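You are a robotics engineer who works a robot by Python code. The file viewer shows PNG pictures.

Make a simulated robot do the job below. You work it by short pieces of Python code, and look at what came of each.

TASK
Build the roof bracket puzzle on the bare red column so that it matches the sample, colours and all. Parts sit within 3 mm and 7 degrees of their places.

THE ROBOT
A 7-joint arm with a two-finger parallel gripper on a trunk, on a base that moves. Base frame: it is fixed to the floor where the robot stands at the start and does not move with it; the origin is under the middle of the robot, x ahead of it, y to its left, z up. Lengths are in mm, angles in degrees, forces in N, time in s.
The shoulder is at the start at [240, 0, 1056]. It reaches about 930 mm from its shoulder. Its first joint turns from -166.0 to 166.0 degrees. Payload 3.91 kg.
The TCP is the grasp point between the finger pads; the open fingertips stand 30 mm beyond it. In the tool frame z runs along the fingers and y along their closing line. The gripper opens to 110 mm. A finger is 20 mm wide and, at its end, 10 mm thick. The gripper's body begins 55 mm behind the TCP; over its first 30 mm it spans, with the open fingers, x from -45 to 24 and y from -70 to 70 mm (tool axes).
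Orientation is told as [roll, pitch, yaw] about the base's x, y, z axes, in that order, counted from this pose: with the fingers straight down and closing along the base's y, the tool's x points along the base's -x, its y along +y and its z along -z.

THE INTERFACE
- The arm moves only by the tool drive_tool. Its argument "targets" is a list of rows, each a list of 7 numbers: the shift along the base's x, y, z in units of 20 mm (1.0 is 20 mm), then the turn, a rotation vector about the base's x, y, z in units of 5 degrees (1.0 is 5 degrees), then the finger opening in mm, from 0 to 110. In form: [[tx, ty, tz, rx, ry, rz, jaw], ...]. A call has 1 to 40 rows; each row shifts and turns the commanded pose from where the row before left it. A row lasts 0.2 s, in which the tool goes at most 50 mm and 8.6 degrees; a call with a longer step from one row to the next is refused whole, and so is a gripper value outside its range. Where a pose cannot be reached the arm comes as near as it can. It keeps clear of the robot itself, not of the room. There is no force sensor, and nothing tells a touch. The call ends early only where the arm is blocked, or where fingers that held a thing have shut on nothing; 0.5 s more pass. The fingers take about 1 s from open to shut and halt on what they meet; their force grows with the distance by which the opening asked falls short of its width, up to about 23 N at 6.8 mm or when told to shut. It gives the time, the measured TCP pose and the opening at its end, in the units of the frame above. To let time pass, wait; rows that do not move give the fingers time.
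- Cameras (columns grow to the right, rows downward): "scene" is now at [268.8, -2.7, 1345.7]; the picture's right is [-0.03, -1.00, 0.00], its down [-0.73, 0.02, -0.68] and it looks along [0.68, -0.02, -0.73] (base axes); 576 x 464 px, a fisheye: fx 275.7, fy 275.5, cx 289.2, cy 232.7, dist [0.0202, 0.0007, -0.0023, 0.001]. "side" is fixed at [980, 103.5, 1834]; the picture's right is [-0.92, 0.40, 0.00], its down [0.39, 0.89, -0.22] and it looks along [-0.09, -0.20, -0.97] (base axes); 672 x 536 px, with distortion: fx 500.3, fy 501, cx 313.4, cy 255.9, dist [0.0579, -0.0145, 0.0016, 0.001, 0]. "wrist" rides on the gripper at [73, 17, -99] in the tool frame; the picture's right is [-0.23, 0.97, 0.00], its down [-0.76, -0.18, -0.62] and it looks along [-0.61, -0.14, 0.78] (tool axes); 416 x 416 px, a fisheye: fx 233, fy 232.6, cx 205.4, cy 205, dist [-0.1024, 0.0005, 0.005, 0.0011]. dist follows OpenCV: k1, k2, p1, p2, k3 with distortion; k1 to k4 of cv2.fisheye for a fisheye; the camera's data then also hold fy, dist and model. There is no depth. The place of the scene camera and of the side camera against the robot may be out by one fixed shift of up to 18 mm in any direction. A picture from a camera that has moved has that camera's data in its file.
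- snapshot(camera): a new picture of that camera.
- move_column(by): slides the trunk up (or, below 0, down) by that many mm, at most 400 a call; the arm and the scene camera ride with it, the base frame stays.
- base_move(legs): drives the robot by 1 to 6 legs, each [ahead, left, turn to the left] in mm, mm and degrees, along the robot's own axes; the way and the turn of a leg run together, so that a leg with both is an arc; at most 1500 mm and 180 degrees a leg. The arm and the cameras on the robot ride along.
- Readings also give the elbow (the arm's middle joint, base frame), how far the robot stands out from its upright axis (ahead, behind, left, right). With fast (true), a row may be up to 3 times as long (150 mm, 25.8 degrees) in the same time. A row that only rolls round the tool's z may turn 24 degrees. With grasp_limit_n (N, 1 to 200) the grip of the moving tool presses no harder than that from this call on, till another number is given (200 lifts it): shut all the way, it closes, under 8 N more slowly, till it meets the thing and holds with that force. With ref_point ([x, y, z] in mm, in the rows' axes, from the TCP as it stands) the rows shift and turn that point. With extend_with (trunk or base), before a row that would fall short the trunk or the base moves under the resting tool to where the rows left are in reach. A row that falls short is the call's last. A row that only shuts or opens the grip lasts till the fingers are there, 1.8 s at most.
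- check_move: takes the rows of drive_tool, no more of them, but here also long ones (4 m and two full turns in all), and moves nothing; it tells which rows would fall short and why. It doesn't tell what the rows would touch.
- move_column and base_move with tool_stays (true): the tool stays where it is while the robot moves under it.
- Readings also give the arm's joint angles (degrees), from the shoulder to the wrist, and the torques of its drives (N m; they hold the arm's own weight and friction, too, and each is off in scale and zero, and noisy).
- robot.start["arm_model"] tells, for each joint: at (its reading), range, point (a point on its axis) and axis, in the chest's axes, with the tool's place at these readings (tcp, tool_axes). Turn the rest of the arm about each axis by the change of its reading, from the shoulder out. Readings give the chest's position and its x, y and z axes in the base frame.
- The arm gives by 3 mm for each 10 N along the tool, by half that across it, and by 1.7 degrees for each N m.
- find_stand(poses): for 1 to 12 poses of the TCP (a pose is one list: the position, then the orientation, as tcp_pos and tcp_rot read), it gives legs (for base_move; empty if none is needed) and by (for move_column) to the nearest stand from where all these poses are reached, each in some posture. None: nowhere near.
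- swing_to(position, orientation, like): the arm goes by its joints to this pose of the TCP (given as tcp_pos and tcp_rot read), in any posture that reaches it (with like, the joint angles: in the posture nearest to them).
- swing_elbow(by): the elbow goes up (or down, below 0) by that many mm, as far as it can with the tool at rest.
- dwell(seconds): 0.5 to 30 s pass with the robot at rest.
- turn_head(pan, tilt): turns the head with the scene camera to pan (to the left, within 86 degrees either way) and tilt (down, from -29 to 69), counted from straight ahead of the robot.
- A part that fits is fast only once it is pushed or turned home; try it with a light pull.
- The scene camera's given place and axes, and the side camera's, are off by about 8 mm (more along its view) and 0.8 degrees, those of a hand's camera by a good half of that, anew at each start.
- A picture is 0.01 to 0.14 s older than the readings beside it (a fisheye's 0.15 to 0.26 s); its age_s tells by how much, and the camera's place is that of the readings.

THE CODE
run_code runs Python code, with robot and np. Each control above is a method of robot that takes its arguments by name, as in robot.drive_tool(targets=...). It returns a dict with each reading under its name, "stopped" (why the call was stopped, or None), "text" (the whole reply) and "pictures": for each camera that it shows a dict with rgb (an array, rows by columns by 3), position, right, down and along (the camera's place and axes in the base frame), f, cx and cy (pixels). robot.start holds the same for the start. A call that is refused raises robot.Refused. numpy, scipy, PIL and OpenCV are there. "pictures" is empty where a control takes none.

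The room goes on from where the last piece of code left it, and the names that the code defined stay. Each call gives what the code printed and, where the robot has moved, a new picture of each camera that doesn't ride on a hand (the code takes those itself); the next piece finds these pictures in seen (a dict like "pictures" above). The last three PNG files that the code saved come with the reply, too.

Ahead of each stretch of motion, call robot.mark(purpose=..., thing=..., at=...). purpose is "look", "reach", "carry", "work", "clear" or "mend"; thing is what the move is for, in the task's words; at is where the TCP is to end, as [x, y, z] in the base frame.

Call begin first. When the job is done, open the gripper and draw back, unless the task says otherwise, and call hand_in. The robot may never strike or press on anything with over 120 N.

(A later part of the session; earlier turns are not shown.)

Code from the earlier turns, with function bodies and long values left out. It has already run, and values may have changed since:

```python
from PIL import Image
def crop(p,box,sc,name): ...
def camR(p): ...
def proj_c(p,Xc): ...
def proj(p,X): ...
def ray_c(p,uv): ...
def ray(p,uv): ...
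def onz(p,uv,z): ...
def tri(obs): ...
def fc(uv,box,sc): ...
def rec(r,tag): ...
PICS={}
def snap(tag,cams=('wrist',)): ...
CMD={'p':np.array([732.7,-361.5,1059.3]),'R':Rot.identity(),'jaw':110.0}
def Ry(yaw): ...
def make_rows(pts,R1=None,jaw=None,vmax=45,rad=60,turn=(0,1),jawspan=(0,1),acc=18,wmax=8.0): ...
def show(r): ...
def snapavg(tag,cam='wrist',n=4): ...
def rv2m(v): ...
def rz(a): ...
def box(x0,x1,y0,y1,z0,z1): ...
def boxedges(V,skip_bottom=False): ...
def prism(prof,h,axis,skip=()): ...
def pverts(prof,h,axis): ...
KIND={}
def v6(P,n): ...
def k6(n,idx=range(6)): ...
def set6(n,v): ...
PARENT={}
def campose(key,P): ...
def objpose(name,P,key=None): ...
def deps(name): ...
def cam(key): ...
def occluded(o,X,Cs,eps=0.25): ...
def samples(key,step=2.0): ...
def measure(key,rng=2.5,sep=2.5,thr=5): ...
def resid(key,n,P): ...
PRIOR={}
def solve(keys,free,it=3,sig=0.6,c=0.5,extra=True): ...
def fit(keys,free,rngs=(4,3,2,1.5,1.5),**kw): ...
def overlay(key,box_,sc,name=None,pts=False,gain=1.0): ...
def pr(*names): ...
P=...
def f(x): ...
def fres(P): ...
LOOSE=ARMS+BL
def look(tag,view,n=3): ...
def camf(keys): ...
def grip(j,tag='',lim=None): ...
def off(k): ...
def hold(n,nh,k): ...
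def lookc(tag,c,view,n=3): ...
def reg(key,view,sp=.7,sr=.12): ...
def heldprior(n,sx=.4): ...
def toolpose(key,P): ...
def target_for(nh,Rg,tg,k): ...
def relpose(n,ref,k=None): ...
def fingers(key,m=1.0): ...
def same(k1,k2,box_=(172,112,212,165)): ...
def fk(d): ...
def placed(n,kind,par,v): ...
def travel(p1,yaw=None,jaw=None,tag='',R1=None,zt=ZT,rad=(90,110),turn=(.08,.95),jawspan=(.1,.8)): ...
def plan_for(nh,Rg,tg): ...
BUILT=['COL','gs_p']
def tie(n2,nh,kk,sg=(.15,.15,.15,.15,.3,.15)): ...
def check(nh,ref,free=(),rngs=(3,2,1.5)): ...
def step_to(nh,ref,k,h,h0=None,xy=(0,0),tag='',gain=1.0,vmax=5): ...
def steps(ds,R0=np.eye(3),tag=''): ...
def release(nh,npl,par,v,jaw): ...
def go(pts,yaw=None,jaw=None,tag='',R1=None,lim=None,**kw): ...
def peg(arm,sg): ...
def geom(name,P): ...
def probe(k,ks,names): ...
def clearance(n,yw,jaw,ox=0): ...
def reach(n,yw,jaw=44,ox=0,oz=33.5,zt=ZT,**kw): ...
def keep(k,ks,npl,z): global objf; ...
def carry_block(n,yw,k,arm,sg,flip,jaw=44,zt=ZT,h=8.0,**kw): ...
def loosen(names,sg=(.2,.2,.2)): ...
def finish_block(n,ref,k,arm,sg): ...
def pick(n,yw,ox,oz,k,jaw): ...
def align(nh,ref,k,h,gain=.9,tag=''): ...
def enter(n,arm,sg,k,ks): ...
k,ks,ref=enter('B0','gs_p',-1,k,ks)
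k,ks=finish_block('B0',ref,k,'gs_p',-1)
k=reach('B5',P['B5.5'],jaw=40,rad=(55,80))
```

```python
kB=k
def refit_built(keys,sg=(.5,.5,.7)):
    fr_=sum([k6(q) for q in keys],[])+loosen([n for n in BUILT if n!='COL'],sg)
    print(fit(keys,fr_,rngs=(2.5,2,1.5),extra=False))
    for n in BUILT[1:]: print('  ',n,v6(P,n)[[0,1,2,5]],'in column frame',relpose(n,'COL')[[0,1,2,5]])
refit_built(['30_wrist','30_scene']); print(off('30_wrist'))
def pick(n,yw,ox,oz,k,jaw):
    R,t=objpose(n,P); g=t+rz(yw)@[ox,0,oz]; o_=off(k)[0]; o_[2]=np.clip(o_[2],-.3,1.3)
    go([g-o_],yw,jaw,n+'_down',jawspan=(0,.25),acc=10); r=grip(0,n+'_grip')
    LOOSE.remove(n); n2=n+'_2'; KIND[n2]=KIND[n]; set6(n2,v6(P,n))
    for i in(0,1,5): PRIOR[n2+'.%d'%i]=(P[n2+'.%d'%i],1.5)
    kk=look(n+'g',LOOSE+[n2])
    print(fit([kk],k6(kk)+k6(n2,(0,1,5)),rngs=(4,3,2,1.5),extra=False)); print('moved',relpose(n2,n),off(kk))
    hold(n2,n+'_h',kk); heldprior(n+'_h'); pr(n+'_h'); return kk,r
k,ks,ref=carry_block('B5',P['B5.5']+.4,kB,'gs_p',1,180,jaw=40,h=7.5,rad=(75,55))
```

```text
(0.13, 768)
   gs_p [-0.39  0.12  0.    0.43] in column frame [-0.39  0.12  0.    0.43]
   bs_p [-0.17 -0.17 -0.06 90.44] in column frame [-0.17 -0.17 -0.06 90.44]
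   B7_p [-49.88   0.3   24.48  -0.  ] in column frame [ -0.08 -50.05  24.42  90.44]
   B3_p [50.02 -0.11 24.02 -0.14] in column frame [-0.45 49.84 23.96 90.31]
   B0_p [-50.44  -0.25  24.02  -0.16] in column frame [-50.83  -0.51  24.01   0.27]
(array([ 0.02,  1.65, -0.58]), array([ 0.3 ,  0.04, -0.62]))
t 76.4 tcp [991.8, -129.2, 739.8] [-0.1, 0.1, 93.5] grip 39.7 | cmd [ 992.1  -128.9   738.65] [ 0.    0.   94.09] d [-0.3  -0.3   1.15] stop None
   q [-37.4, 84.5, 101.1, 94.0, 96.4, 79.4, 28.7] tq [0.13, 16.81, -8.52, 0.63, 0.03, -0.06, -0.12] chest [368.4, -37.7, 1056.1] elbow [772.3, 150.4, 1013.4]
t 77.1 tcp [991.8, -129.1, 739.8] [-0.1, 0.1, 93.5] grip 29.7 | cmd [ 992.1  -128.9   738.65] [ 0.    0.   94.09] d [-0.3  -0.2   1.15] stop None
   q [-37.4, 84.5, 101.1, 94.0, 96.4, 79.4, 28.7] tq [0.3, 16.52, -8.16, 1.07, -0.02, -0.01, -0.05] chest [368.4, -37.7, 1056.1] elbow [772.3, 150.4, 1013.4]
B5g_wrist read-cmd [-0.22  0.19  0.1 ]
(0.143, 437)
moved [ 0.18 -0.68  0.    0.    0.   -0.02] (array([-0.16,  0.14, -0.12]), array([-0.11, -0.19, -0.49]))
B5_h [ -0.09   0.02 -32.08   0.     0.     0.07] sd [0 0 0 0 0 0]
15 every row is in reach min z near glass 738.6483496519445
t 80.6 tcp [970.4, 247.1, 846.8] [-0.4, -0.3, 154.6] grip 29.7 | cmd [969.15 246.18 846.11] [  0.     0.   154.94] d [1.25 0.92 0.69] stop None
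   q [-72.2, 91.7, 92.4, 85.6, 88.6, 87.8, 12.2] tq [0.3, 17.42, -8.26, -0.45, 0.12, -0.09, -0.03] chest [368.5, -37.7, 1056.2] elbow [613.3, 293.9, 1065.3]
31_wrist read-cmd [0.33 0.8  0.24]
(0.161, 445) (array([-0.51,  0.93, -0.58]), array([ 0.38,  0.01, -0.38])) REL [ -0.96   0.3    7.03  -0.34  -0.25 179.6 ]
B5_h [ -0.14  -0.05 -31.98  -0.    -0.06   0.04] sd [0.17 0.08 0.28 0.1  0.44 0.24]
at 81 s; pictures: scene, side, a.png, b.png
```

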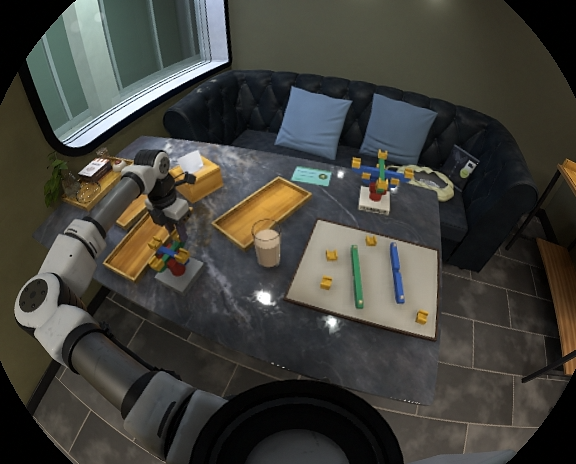

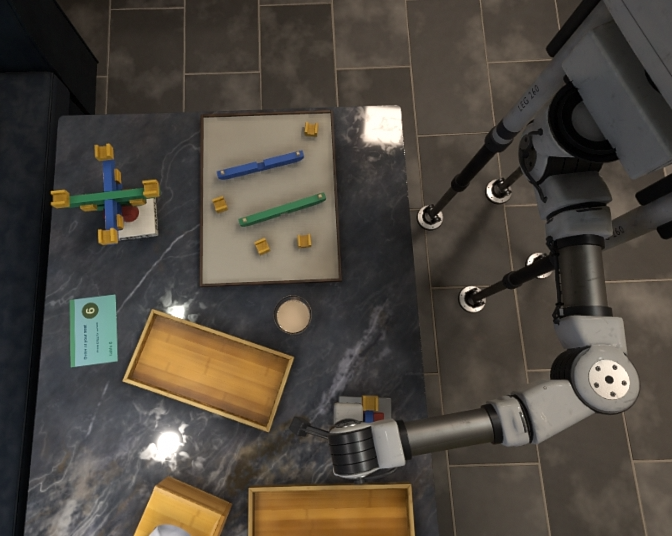

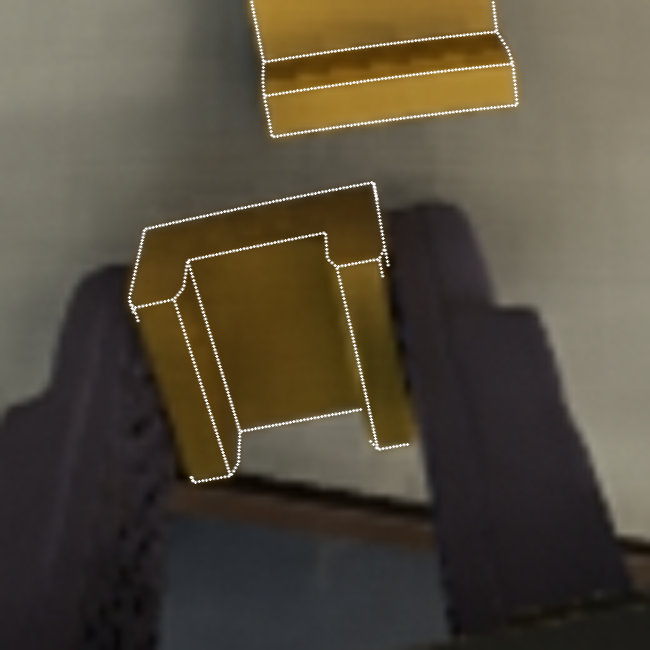

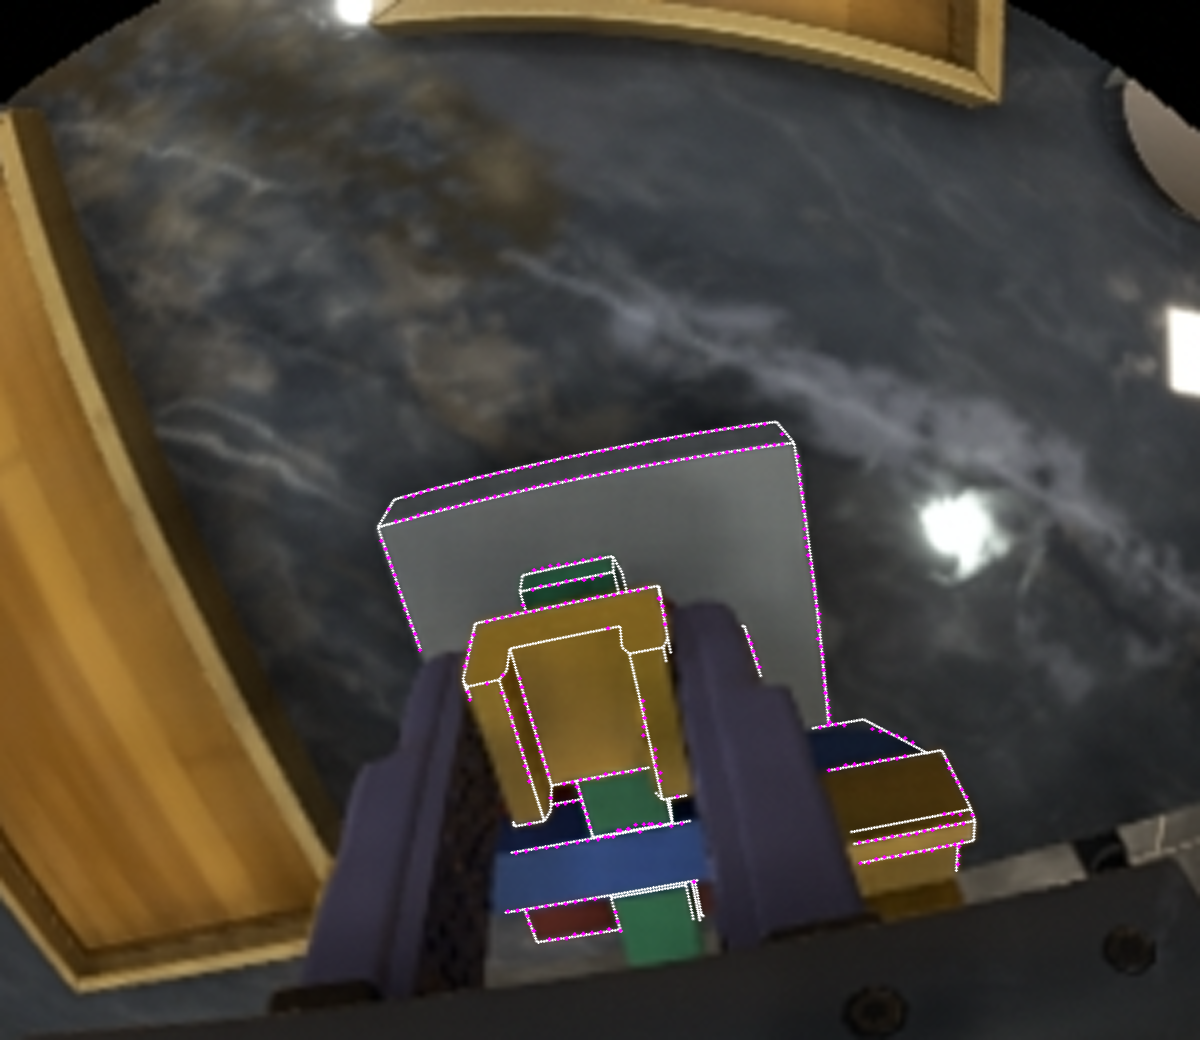

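```python
def enter(n,arm,sg,k,ks):
    fit([k,ks],k6(k)+k6(ks)+loosen([arm]),rngs=(1.5,),extra=False); pr(arm); ref=peg(arm,sg); rel=relpose(n+'_h',ref,k); print(rel)
    if np.abs(rel[:2]).max()>1.2 or rel[2]>9:
        align(n+'_h',ref,k,6.5,tag=n+'_mouth'); k,ks=check(n+'_h',ref); rel=relpose(n+'_h',ref,k)
    if np.abs(rel[:2]).max()<1.2:
        step_to(n+'_h',ref,k,3.0,h0=5.8,tag=n+'_in',gain=.8); k,ks=check(n+'_h',ref); probe(k,ks,[arm])
    overlay(k,(60,0,360,260),4,'b.png'); return k,ks,ref
k,ks,ref=enter('B5','gs_p',1,k,ks)
```

```text
gs_p [-0.26  0.19  0.    0.01 -0.01  0.46] sd [0.13 0.14 0.56 0.44 0.98 0.17]
[ -1.02   0.24   7.06  -0.32  -0.28 179.56]
t 81.3 tcp [968.9, 246.4, 840.6] [-0.4, -0.3, 154.6] grip 29.7 | cmd [969.81 245.66 842.05] [  0.     0.   154.94] d [-0.91  0.74 -1.45] stop None
   q [-72.2, 91.3, 92.7, 85.7, 88.9, 87.5, 12.1] tq [0.23, 17.77, -8.55, -0.09, 0.05, -0.1, -0.01] chest [368.5, -37.7, 1056.3] elbow [611.6, 292.4, 1065.7]
32_wrist read-cmd [-0.98  0.66 -0.83]
(0.171, 420) (array([-0.65,  0.82, -0.04]), array([ 0.31, -0.  , -0.38])) REL [ -0.33  -0.17   3.51  -0.28  -0.2  179.57]
  change gs_p [ 0.36 -0.19 -0.44  0.   -0.46 -0.23]
at 81 s; pictures: scene, side, b.png
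```

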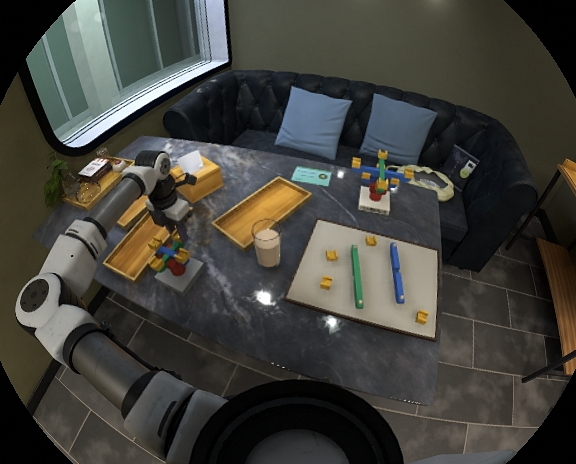

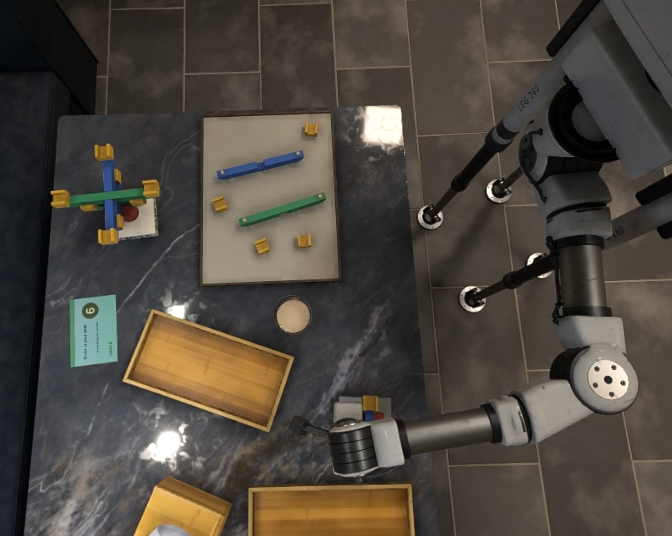

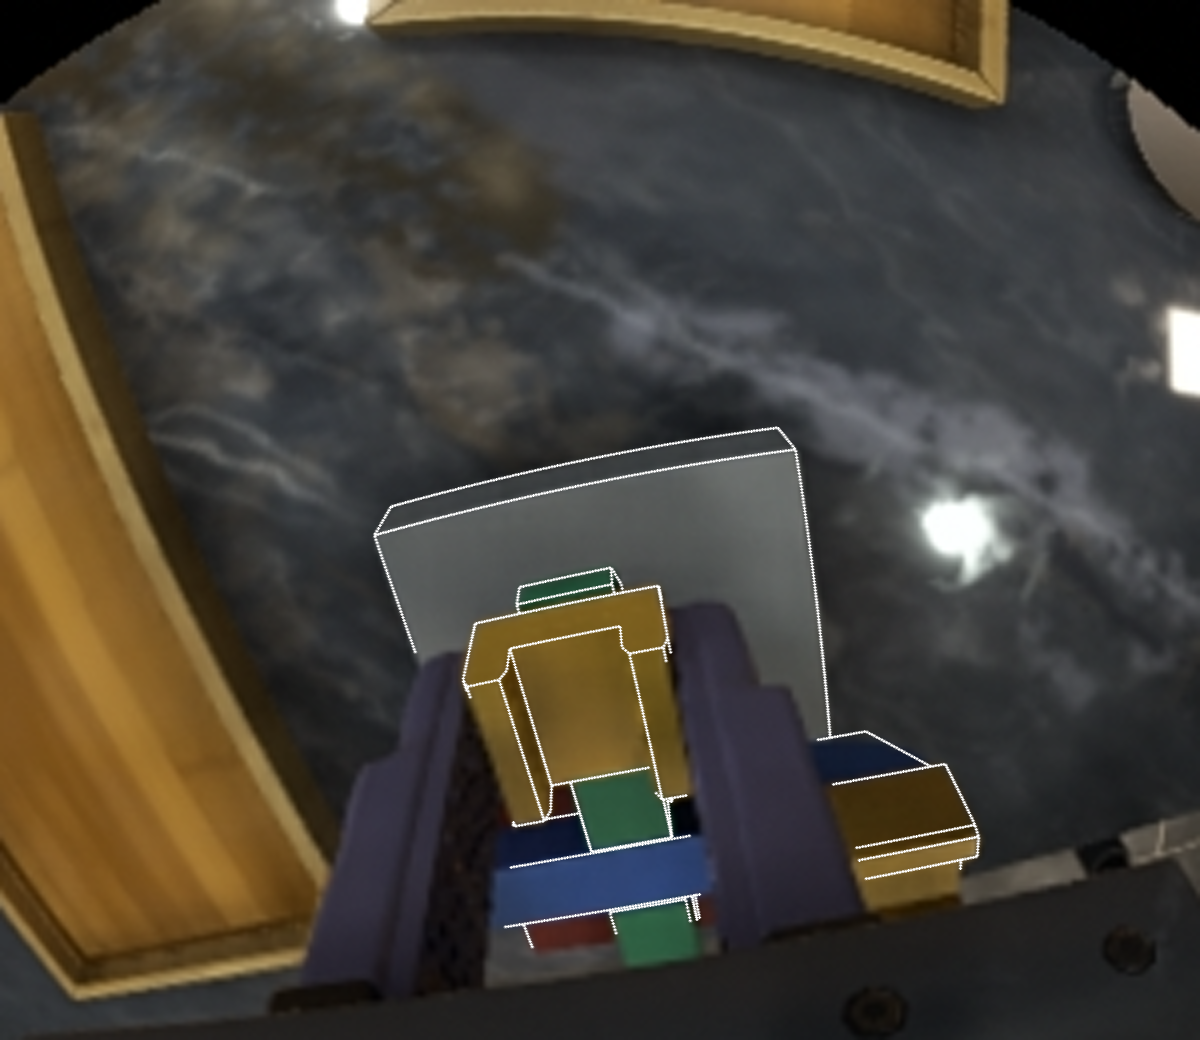

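```python
k,ks=finish_block('B5',ref,k,'gs_p',1)
THING=['long blue arm']
k=reach('bl_',P['bl_.5']+180+.4,jaw=36,ox=21,oz=36,rad=(55,110))
kside=lookc('bl_a','side',BUILT+LOOSE[:0]); overlay(kside,(325,385,415,475),10,'b.png');
```

```text
t 82.0 tcp [970.3, 246.1, 839.5] [-0.4, -0.3, 154.6] grip 29.7 | cmd [970.   245.67 839.54] [  0.     0.   154.94] d [ 0.3   0.43 -0.04] stop None
   q [-72.1, 91.2, 92.9, 85.6, 89.0, 87.3, 12.1] tq [-0.11, 17.71, -7.77, 0.04, -0.04, -0.01, -0.09] chest [368.4, -37.7, 1056.3] elbow [616.2, 292.8, 1059.5]
t 82.7 tcp [970.2, 246.2, 839.4] [-0.4, -0.2, 154.6] grip 43.6 | cmd [970.   245.67 839.54] [  0.     0.   154.94] d [ 0.2   0.53 -0.14] stop None
   q [-72.2, 91.2, 92.9, 85.6, 89.0, 87.3, 12.1] tq [0.94, 18.53, -8.28, -0.53, -0.05, -0.02, -0.04] chest [368.4, -37.7, 1056.3] elbow [616.2, 292.8, 1059.5]
33_wrist read-cmd [-0.36  0.76 -0.17]
(0.175, 467)
(array([-0.53,  0.78, -0.75]), array([ 0.28, -0.05, -0.38]))
B5_p [50.05 -0.02 23.92  0.02 -0.07 -0.28] sd [0.27 0.18 0.43 0.26 0.38 0.36]
(0.169, 466)
B5_p [50.15 -0.01 23.99  0.14 -0.18 -0.35] sd [0.29 0.2  0.45 0.51 0.56 0.38]
clear [('gl', 82.7), ('B1', 91.5)]
19 every row is in reach min z near glass 925.0
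t 87.0 tcp [884.0, -352.2, 773.1] [-0.1, -0.1, 171.5] grip 35.6 | cmd [ 882.49 -352.19  772.42] [  0.    0.  171.7] d [ 1.51 -0.01  0.68] stop None
   q [-10.8, 92.4, 103.5, 98.0, 89.5, 76.6, -78.3] tq [0.74, 16.18, -8.2, -0.8, 0.12, -0.09, -0.07] chest [368.4, -37.7, 1056.4] elbow [829.5, -5.8, 1061.7]
bl_a_wrist read-cmd [ 0.64 -0.16 -0.05]
(0.081, 458) (array([0.47, 0.15, 0.19]), array([ 0.29,  0.09, -0.25])) change [ 0.06  0.16  0.    0.    0.   -0.04]
at 87 s; pictures: scene, side, c.png, a.png, b.png
```

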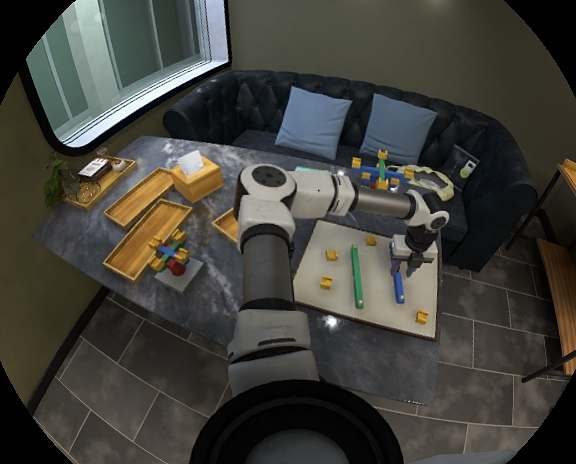

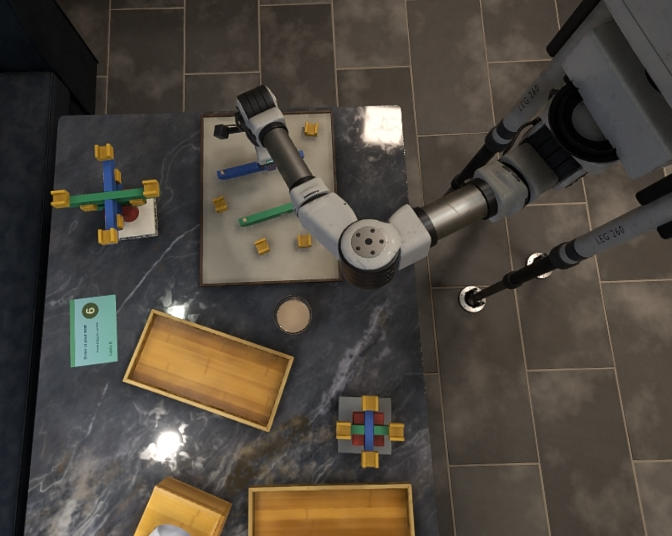

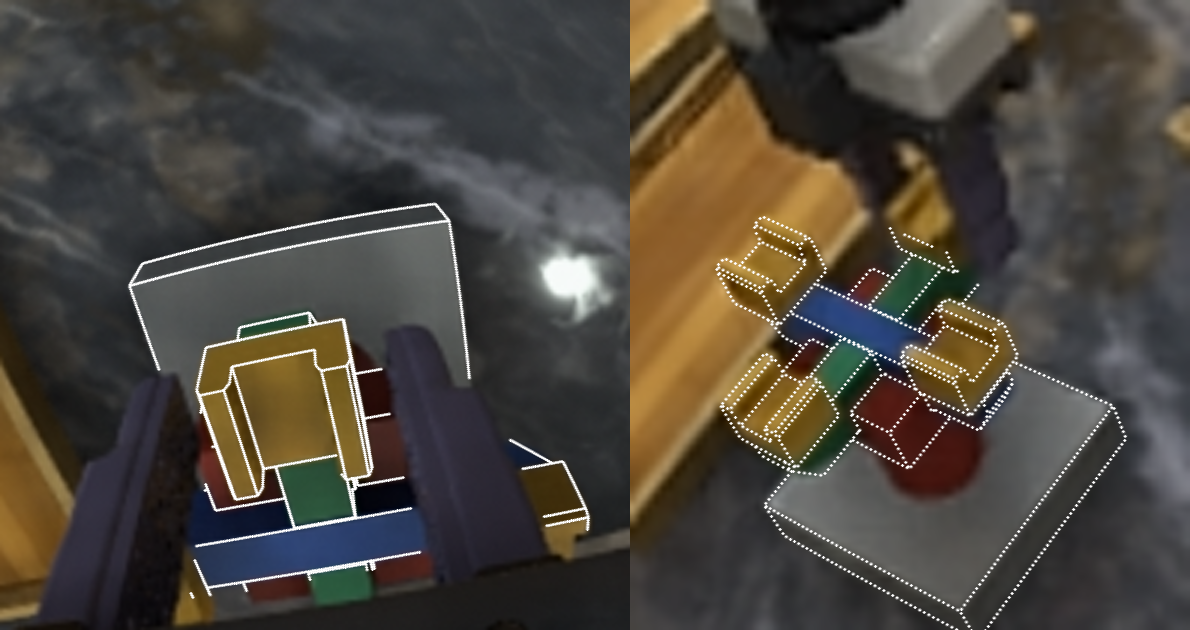

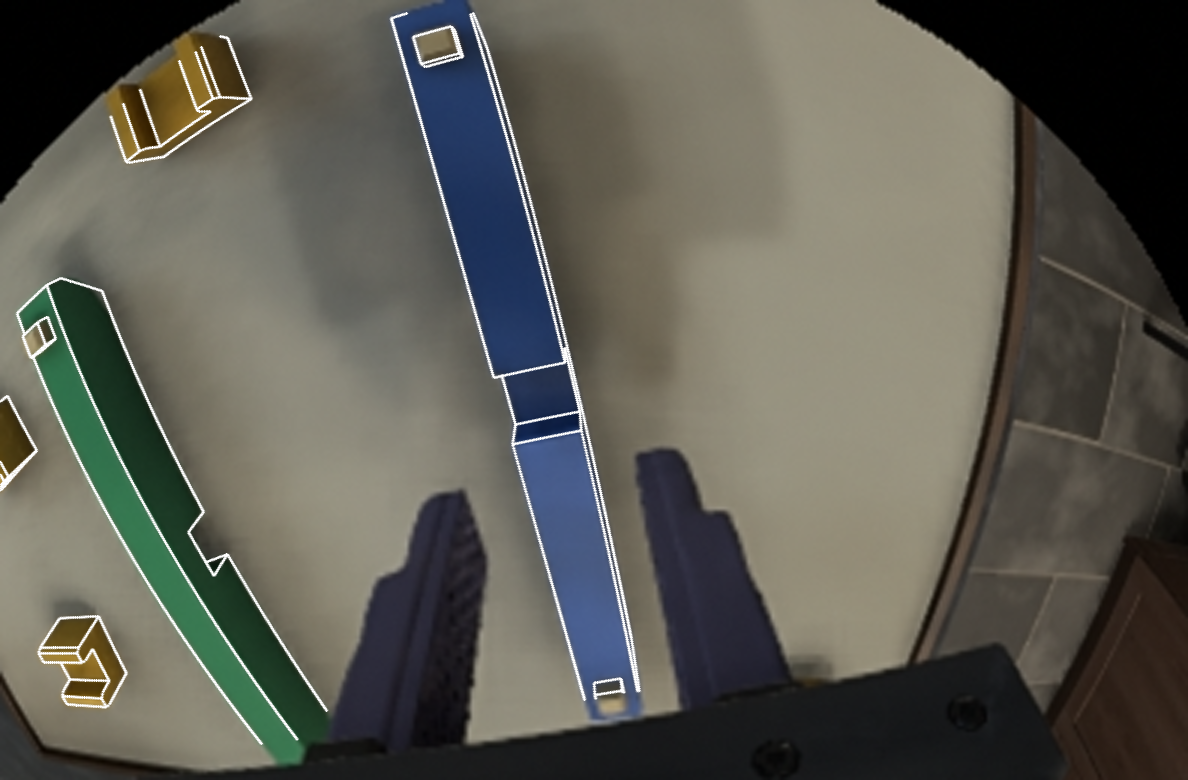

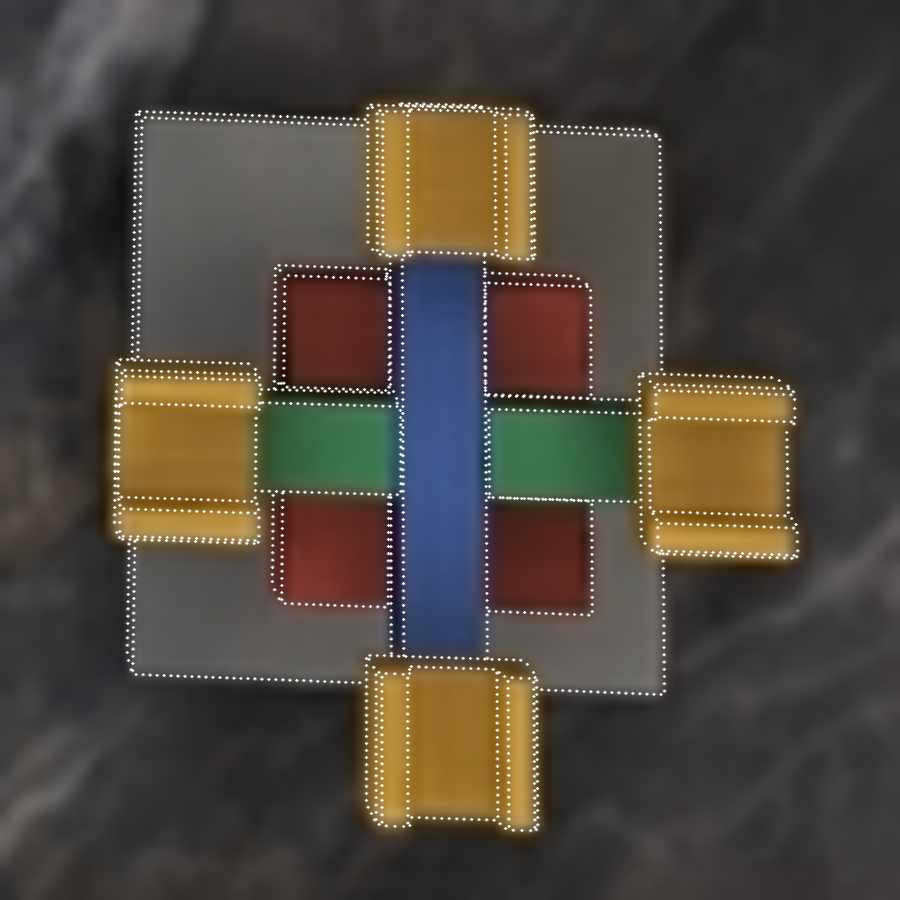

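```python
kB=k
KIND['SCOL']='col'; set6('SCOL',[1222,-358,783,0,0,-18])
SM=[]
for n,v in dict(Sgs=[0,0,0,0,0,0],Sbs=[0,0,0,0,0,90],Sbl=[0,0,36,0,0,90],Sgl=[0,0,36,0,0,0]).items():
    KIND[n]='arm';PARENT[n]='SCOL';set6(n,v);SM.append(n)
    for sg in(-1,1):
        m=n+'b%d'%(sg+1);KIND[m]='blk';PARENT[m]=n;set6(m,[sg*(50 if n[2]=='s' else 90),0,24,0,0,0]);SM.append(m)
t=onz(cam('0_side'),[(103,152),(59,198),(151,187),(106,236)],858);print(t); P['SCOL.0'],P['SCOL.1']=t.mean(0)[:2]
P['SCOL.5']=float(np.degrees(np.arctan2(*(t[1]-t[2])[1::-1])))
for a,b in(('smp_side','bl_a_side'),('smp_scene','5_scene')):
    PICS[a]=dict(PICS[b]); reg(a,SM,.01,.001)
print(fit(['smp_side','smp_scene'],k6('SCOL',(0,1,2,5)),rngs=(3,2,1.5),extra=False)); pr('SCOL')
Image.fromarray(np.hstack([overlay('smp_side',(45,138,170,250),6),crop(PICS['smp_side'],(45,138,170,250),6,'a.png')])).save('a.png')
Image.fromarray(np.hstack([overlay('smp_scene',(345,142,422,222),9),crop(PICS['smp_scene'],(345,142,422,222),9,'b.png')])).save('b.png')
```

```text
[[1197.68 -450.09  858.  ]
 [1309.01 -390.54  858.  ]
 [1134.24 -340.37  858.  ]
 [1249.6  -278.93  858.  ]]
(0.143, 238)
SCOL [1222.66 -365.28  784.34    0.      0.    -16.47] sd [0.27 0.43 0.82 0.   0.   0.12]
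at 87 s; pictures: a.png, b.png
```

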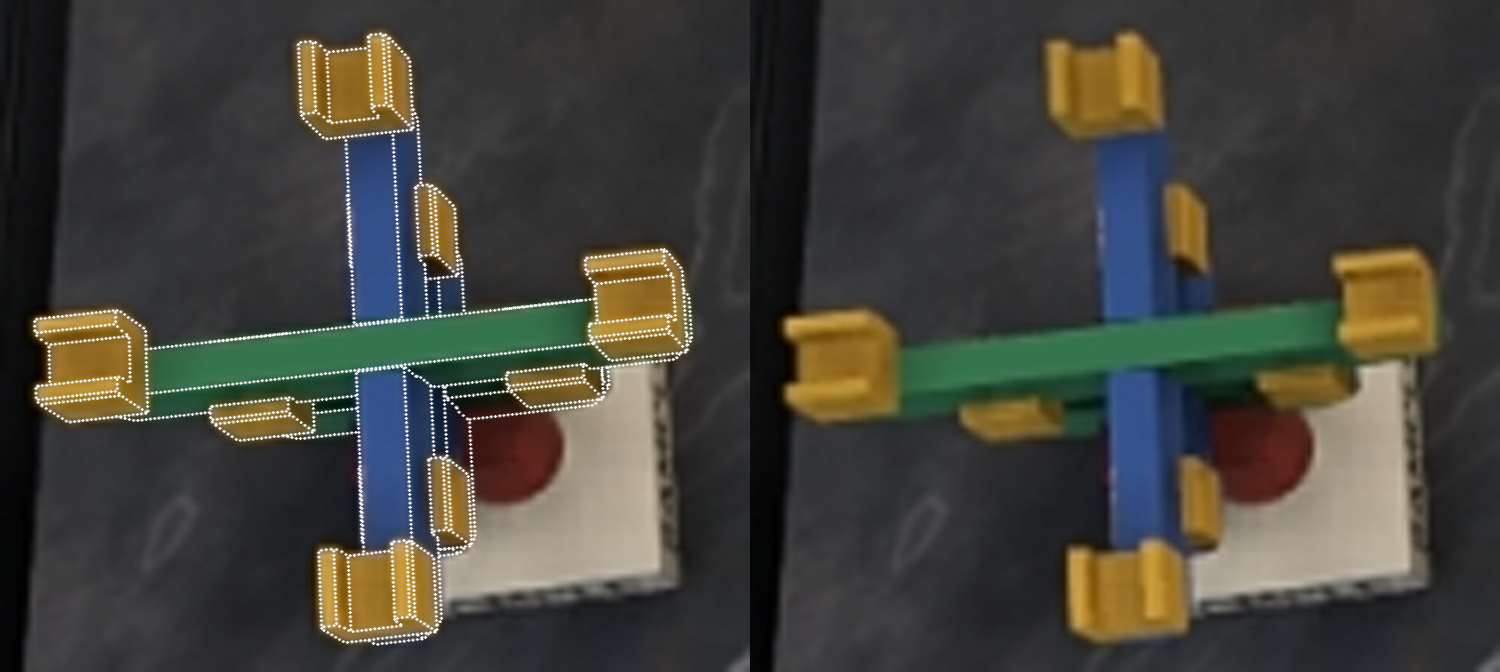

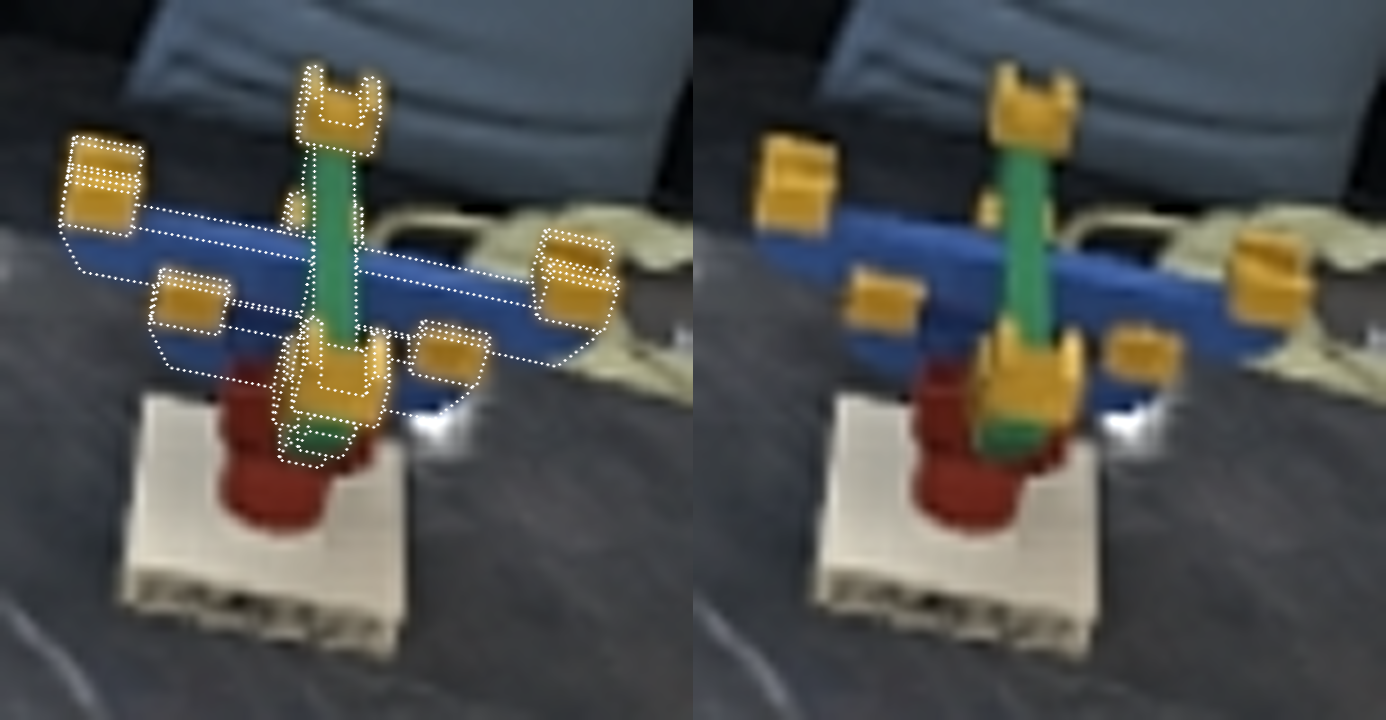

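```python
def seatframe(a,b,c,d):
    A,B,C,D=[objpose(n,P)[1] for n in(a,b,c,d)]
    s_=np.linalg.solve(np.c_[(B-A)[:2],-(D-C)[:2]],(C-A)[:2]); t=A+(B-A)*s_[0]; t[2]=P['COL.2']+36
    return rz(np.degrees(np.arctan2(*(B-A)[1::-1]))),t
k,r=pick('bl_',P['bl_.5']+180+.4,21,36,kB,36)
overlay(k,(60,0,400,260),3,'a.png')
assert 13<r['grip_width']<17
ref=seatframe('B3_p','B7_p','B0_p','B5_p')
yw=np.degrees(np.arctan2(ref[0][1,0],ref[0][0,0])); p1=ref[1]-ref[0]@v6(P,'bl__h')[:3]
robot.mark(purpose='carry',thing=THING[0],at=[float(v) for v in p1])
travel(p1+[0,-.9,13],yw+.3,tag='bl_carry',rad=(100,55),turn=(.1,.92))
k,ks=check('bl__h',ref,free=k6('bl__h'),rngs=(4,3,2,1.5)); pr('bl__h')
refit_built([k,ks,'33_wrist'],(.25,.25,.3)); ref=seatframe('B3_p','B7_p','B0_p','B5_p'); print(relpose('bl__h',ref,k))
overlay(k,(60,0,360,260),4,'b.png',pts=True);
```

```text
t 88.2 tcp [881.5, -351.1, 742.7] [-0.1, -0.1, 171.4] grip 35.6 | cmd [ 882.08 -352.17  742.23] [  0.     0.   171.66] d [-0.58  1.07  0.47] stop None
   q [-10.3, 89.5, 105.3, 97.0, 92.4, 75.1, -78.4] tq [1.04, 16.25, -8.31, -0.43, 0.1, -0.1, -0.08] chest [368.4, -37.7, 1056.4] elbow [830.6, -9.0, 1044.8]
t 89.2 tcp [881.4, -351.3, 742.5] [-0.1, 0.0, 171.4] grip 15.3 | cmd [ 882.08 -352.17  742.23] [  0.     0.   171.66] d [-0.68  0.87  0.27] stop None
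   q [-10.3, 89.5, 105.4, 97.0, 92.4, 75.1, -78.4] tq [0.73, 16.36, -8.31, 0.0, 0.0, 0.01, -0.05] chest [368.4, -37.7, 1056.4] elbow [827.9, -8.8, 1043.8]
bl_g_wrist read-cmd [-0.8   0.75 -0.25]
(0.088, 421)
moved [ 0.84 -0.1   0.    0.    0.    0.05] (array([-0.05,  0.08, -0.15]), array([ 0.18, -0.01, -0.28]))
bl__h [-22.35  -0.04 -35.66   0.     0.    -0.08] sd [0 0 0 0 0 0]
19 every row is in reach min z near glass 925.0
t 93.4 tcp [915.5, 247.3, 866.6] [-0.5, 0.1, -115.4] grip 15.3 | cmd [914.78 246.49 867.44] [   0.      0.   -114.91] d [ 0.72  0.81 -0.84] stop None
   q [-80.6, 98.1, 94.9, 96.6, 82.7, 84.7, -79.9] tq [0.16, 16.34, -8.42, -0.97, 0.18, -0.07, -0.06] chest [368.4, -37.7, 1056.5] elbow [561.0, 306.0, 1105.9]
34_wrist read-cmd [ 0.5   0.96 -1.53]
(0.179, 658) (array([-0.56,  2.01, -0.9 ]), array([ 0.04,  0.43, -0.35])) REL [-0.53 -1.2  12.03 -0.41 -0.43  0.  ]
bl__h [-22.21  -0.03 -35.67  -0.    -0.29   0.05] sd [0.16 0.07 0.28 0.09 0.31 0.07]
(0.145, 1044)
   gs_p [ 0.12 -0.21  0.    0.35] in column frame [ 0.12 -0.21  0.    0.35]
   bs_p [-0.08 -0.37 -0.06 90.37] in column frame [-0.08 -0.37 -0.06 90.37]
   B7_p [-49.91   0.21  24.48   0.  ] in column frame [  0.04 -50.27  24.42  90.37]
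   B3_p [49.87 -0.16 24.02 -0.19] in column frame [-0.23 49.51 23.96 90.18]
   B0_p [-50.12  -0.2   24.02  -0.3 ] in column frame [-50.    -0.72  24.01   0.05]
   B5_p [50.01  0.02 24.   -0.29] in column frame [50.13  0.11 24.01  0.05]
[-0.44 -1.2  11.84 -0.46 -0.29 -0.03]
at 93 s; pictures: scene, side, a.png, b.png
```

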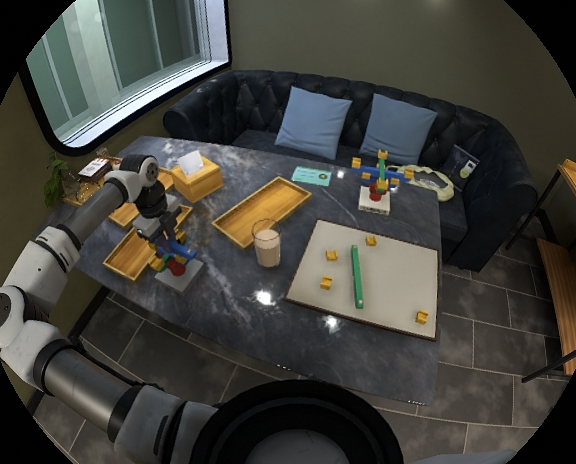

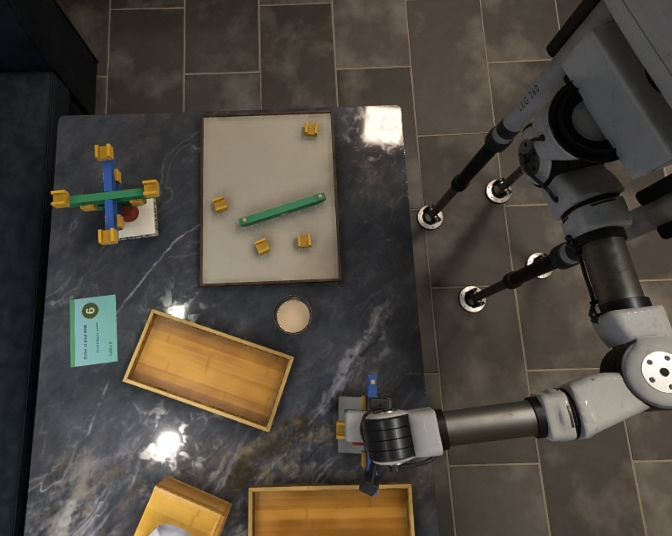

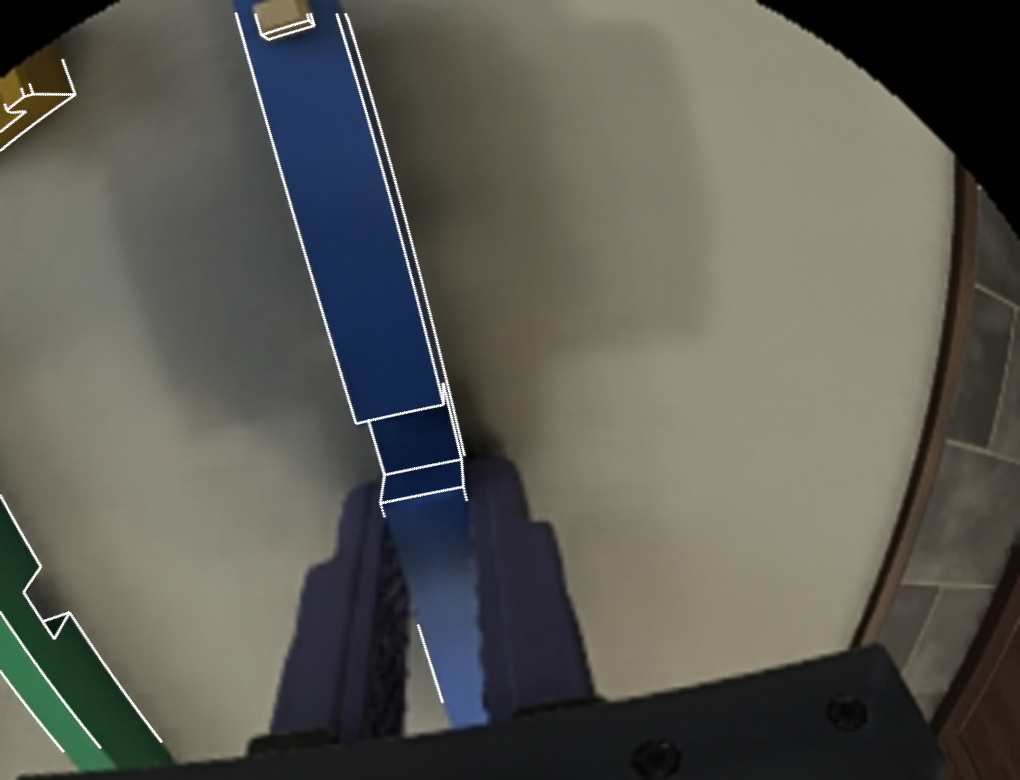

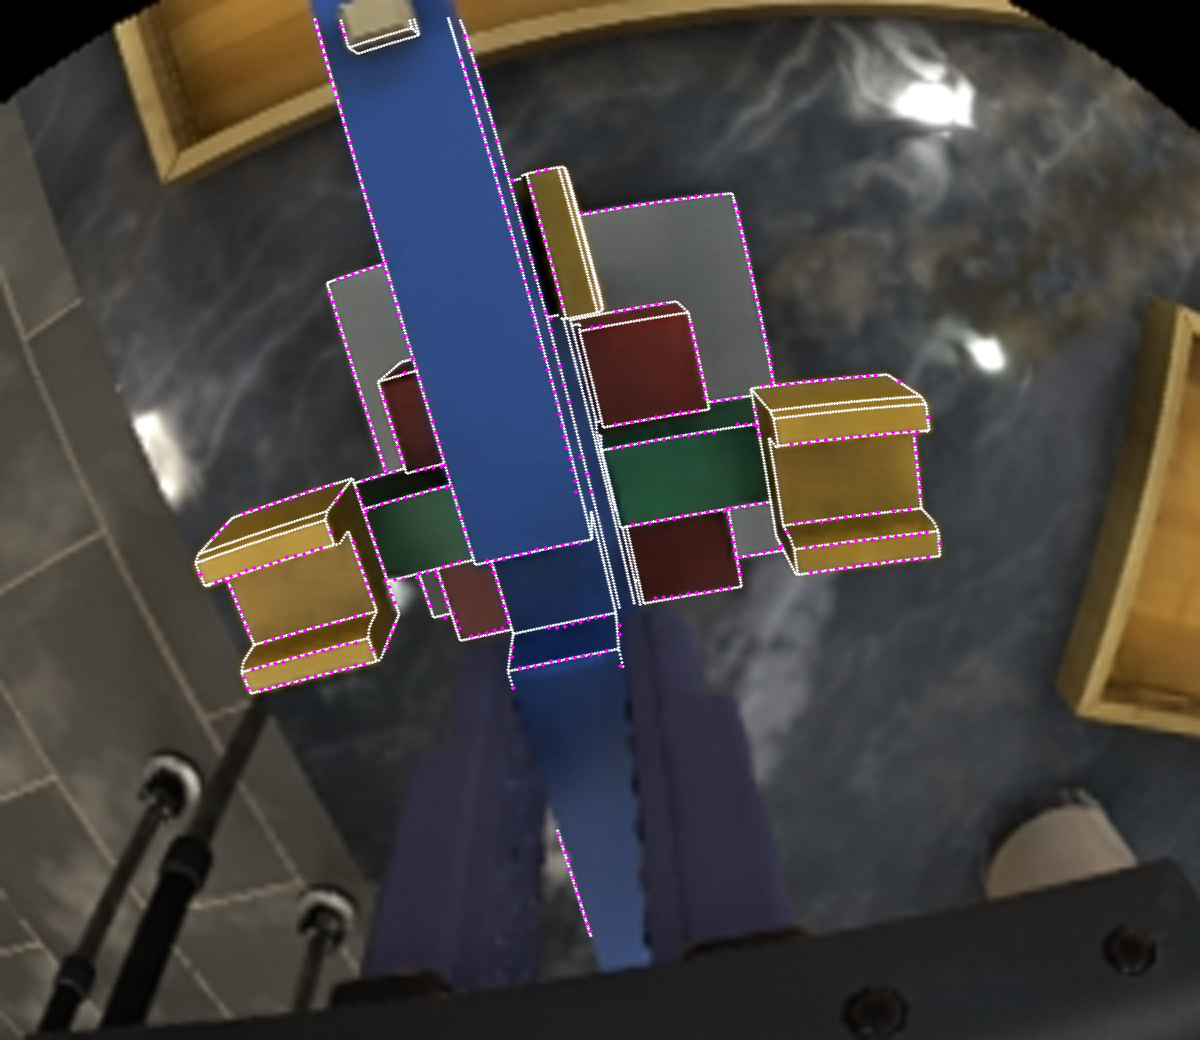

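```python
align('bl__h',ref,k,10.5,tag='bl_mouth'); k,ks=check('bl__h',ref); rel=relpose('bl__h',ref,k)
if abs(rel[1])<.8 and abs(rel[5])<.5:
    step_to('bl__h',ref,k,6.0,h0=9.7,tag='bl_in',gain=.8,vmax=2); k,ks=check('bl__h',ref); probe(k,ks,['bl__h','bs_p'])
overlay(k,(60,0,360,260),4,'b.png');
```

```text
t 94.0 tcp [916.1, 248.3, 865.9] [-0.5, 0.1, -115.4] grip 15.3 | cmd [915.59 245.67 866.1 ] [   0.      0.   -114.91] d [ 0.51  2.63 -0.2 ] stop None
   q [-80.4, 98.0, 95.0, 96.6, 82.7, 84.6, -80.0] tq [0.08, 16.34, -8.76, -0.92, 0.04, -0.03, -0.08] chest [368.4, -37.7, 1056.5] elbow [563.8, 309.0, 1102.5]
35_wrist read-cmd [-0.03  2.01 -0.94]
(0.137, 622) (array([-0.41,  1.3 , -0.7 ]), array([ 0.18,  0.35, -0.45])) REL [ 0.01  0.2  10.96 -0.4  -0.28 -0.05]
t 94.9 tcp [916.2, 247.7, 861.6] [-0.5, 0.1, -115.4] grip 15.3 | cmd [915.45 245.75 861.15] [   0.      0.   -114.91] d [0.75 1.95 0.45] stop None
   q [-80.4, 97.7, 95.4, 96.6, 83.1, 84.2, -80.1] tq [0.06, 16.38, -8.48, -0.95, 0.09, -0.11, -0.1] chest [368.5, -37.7, 1056.4] elbow [562.7, 306.1, 1101.5]
36_wrist read-cmd [ 0.77  1.58 -0.06]
(0.121, 644) (array([-0.24,  1.28,  0.16]), array([ 0.22,  0.34, -0.46])) REL [-0.08  0.2   6.87 -0.4  -0.23 -0.05]
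  change bl__h [ 0.18  0.03 -0.1   0.06 -0.27  0.06]
  change bs_p [ 0.27  0.16  0.53  0.12 -0.49  0.16]
at 95 s; pictures: scene, side, b.png
```

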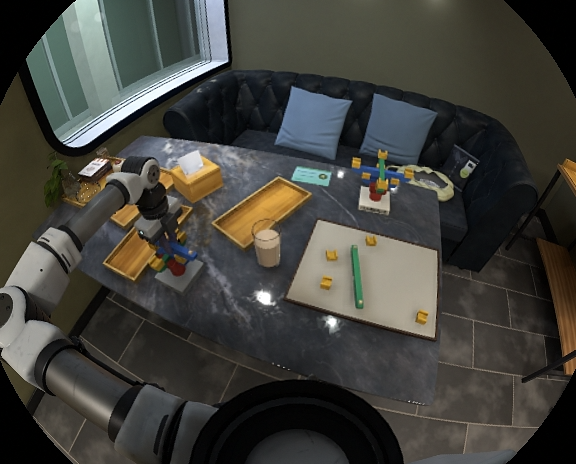

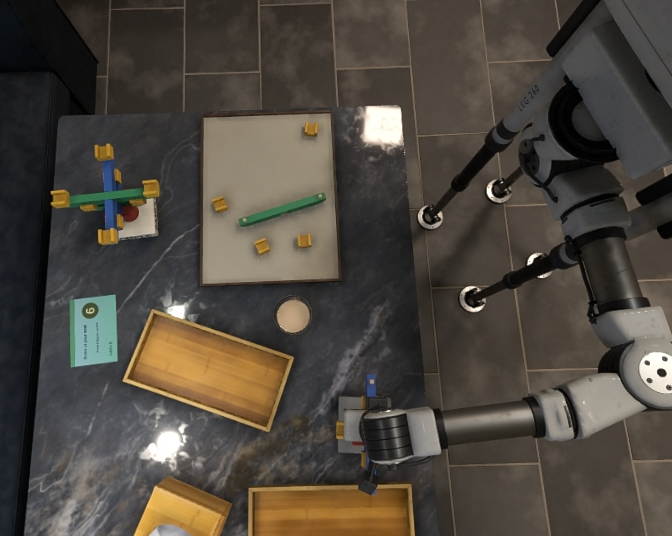

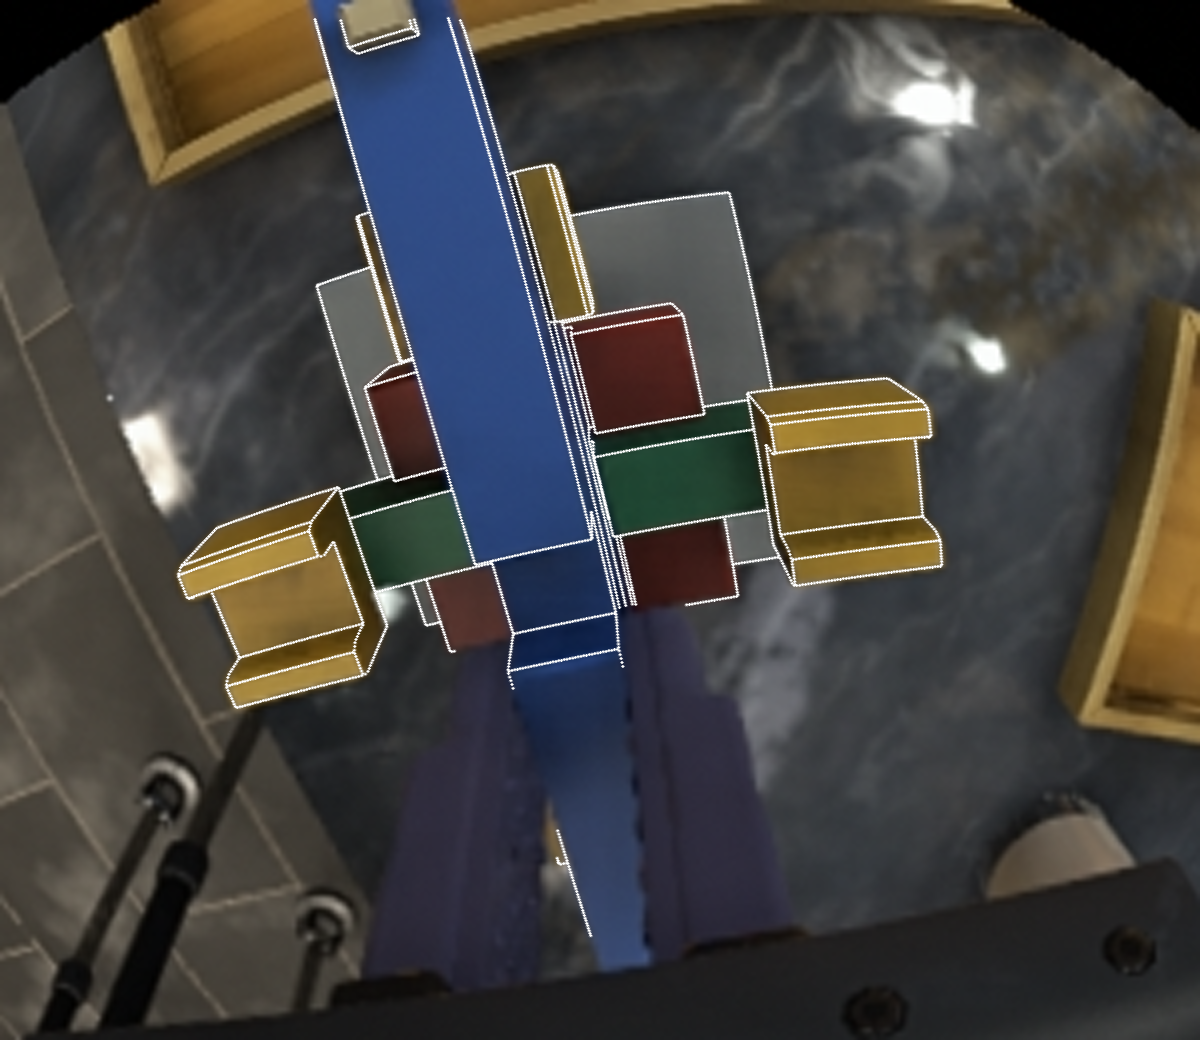

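```python
step_to('bl__h',ref,k,1.0,tag='bl_seat',gain=.7,vmax=3.5); k,ks=check('bl__h',ref); rel=relpose('bl__h',ref,k)
if abs(rel[0])<.55 and rel[2]<2.2:
    k,ks=release('bl__h','bl_p','COL',[0,0,36,0,0,90],36)
    refit_built([k,ks],(.25,.25,.3)); print(relpose('bl_p',seatframe('B3_p','B7_p','B0_p','B5_p')))
overlay(k,(60,0,360,260),4,'b.png');
a=overlay(ks,(125,200,215,300),6);b=crop(PICS[ks],(125,200,215,300),6,'c.png');Image.fromarray(np.hstack([a,b])).save('c.png')
```

```text
t 95.6 tcp [915.5, 247.5, 855.9] [-0.5, 0.1, -115.4] grip 15.3 | cmd [915.3  245.76 855.27] [   0.      0.   -114.91] d [0.2  1.74 0.63] stop None
   q [-80.3, 97.3, 95.9, 96.6, 83.6, 83.9, -80.1] tq [0.22, 16.91, -8.55, -1.35, 0.05, -0.05, -0.05] chest [368.4, -37.7, 1056.5] elbow [563.0, 311.6, 1098.0]
37_wrist read-cmd [-0.38  1.69  0.4 ]
(0.138, 699) (array([-0.09,  1.4 ,  1.26]), array([ 0.22,  0.28, -0.43])) REL [-0.22  0.17  2.11 -0.35 -0.2  -0.02]
t 96.4 tcp [915.6, 247.5, 855.9] [-0.5, 0.1, -115.4] grip 36.0 | cmd [915.3  245.76 855.27] [   0.      0.   -114.91] d [0.3  1.74 0.63] stop None
   q [-80.3, 97.3, 95.9, 96.6, 83.6, 83.8, -80.1] tq [0.21, 16.77, -7.72, -1.42, 0.09, 0.02, -0.04] chest [368.4, -37.7, 1056.5] elbow [563.0, 311.6, 1098.0]
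38_wrist read-cmd [-0.33  1.69  0.4 ]
(0.142, 780)
(array([-0.06,  1.44, -0.42]), array([ 0.22,  0.29, -0.43]))
bl_p [-0.02 -0.27 35.76 -0.06  0.25 90.04] sd [0.11 0.19 0.35 0.21 0.31 0.07]
(0.136, 787)
   gs_p [ 0.22 -0.21  0.    0.32] in column frame [ 0.22 -0.21  0.    0.32]
   bs_p [ 0.02 -0.4  -0.06 90.25] in column frame [ 0.02 -0.4  -0.06 90.25]
   B7_p [-49.83   0.22  24.48  -0.01] in column frame [  0.02 -50.23  24.42  90.24]
   B3_p [49.76 -0.3  24.02 -0.12] in column frame [ 0.09 49.36 23.96 90.13]
   B0_p [-50.15  -0.2   24.02  -0.33] in column frame [-49.93  -0.68  24.01  -0.01]
   B5_p [50.15  0.01 24.   -0.32] in column frame [50.36  0.07 24.01 -0.01]
   bl_p [ 0.13 -0.28 35.76 89.95] in column frame [ 0.13 -0.28 35.76 89.95]
[ -0.03   0.08  -0.24  -0.06   0.25 179.99]
at 96 s; pictures: scene, side, b.png, c.png
```

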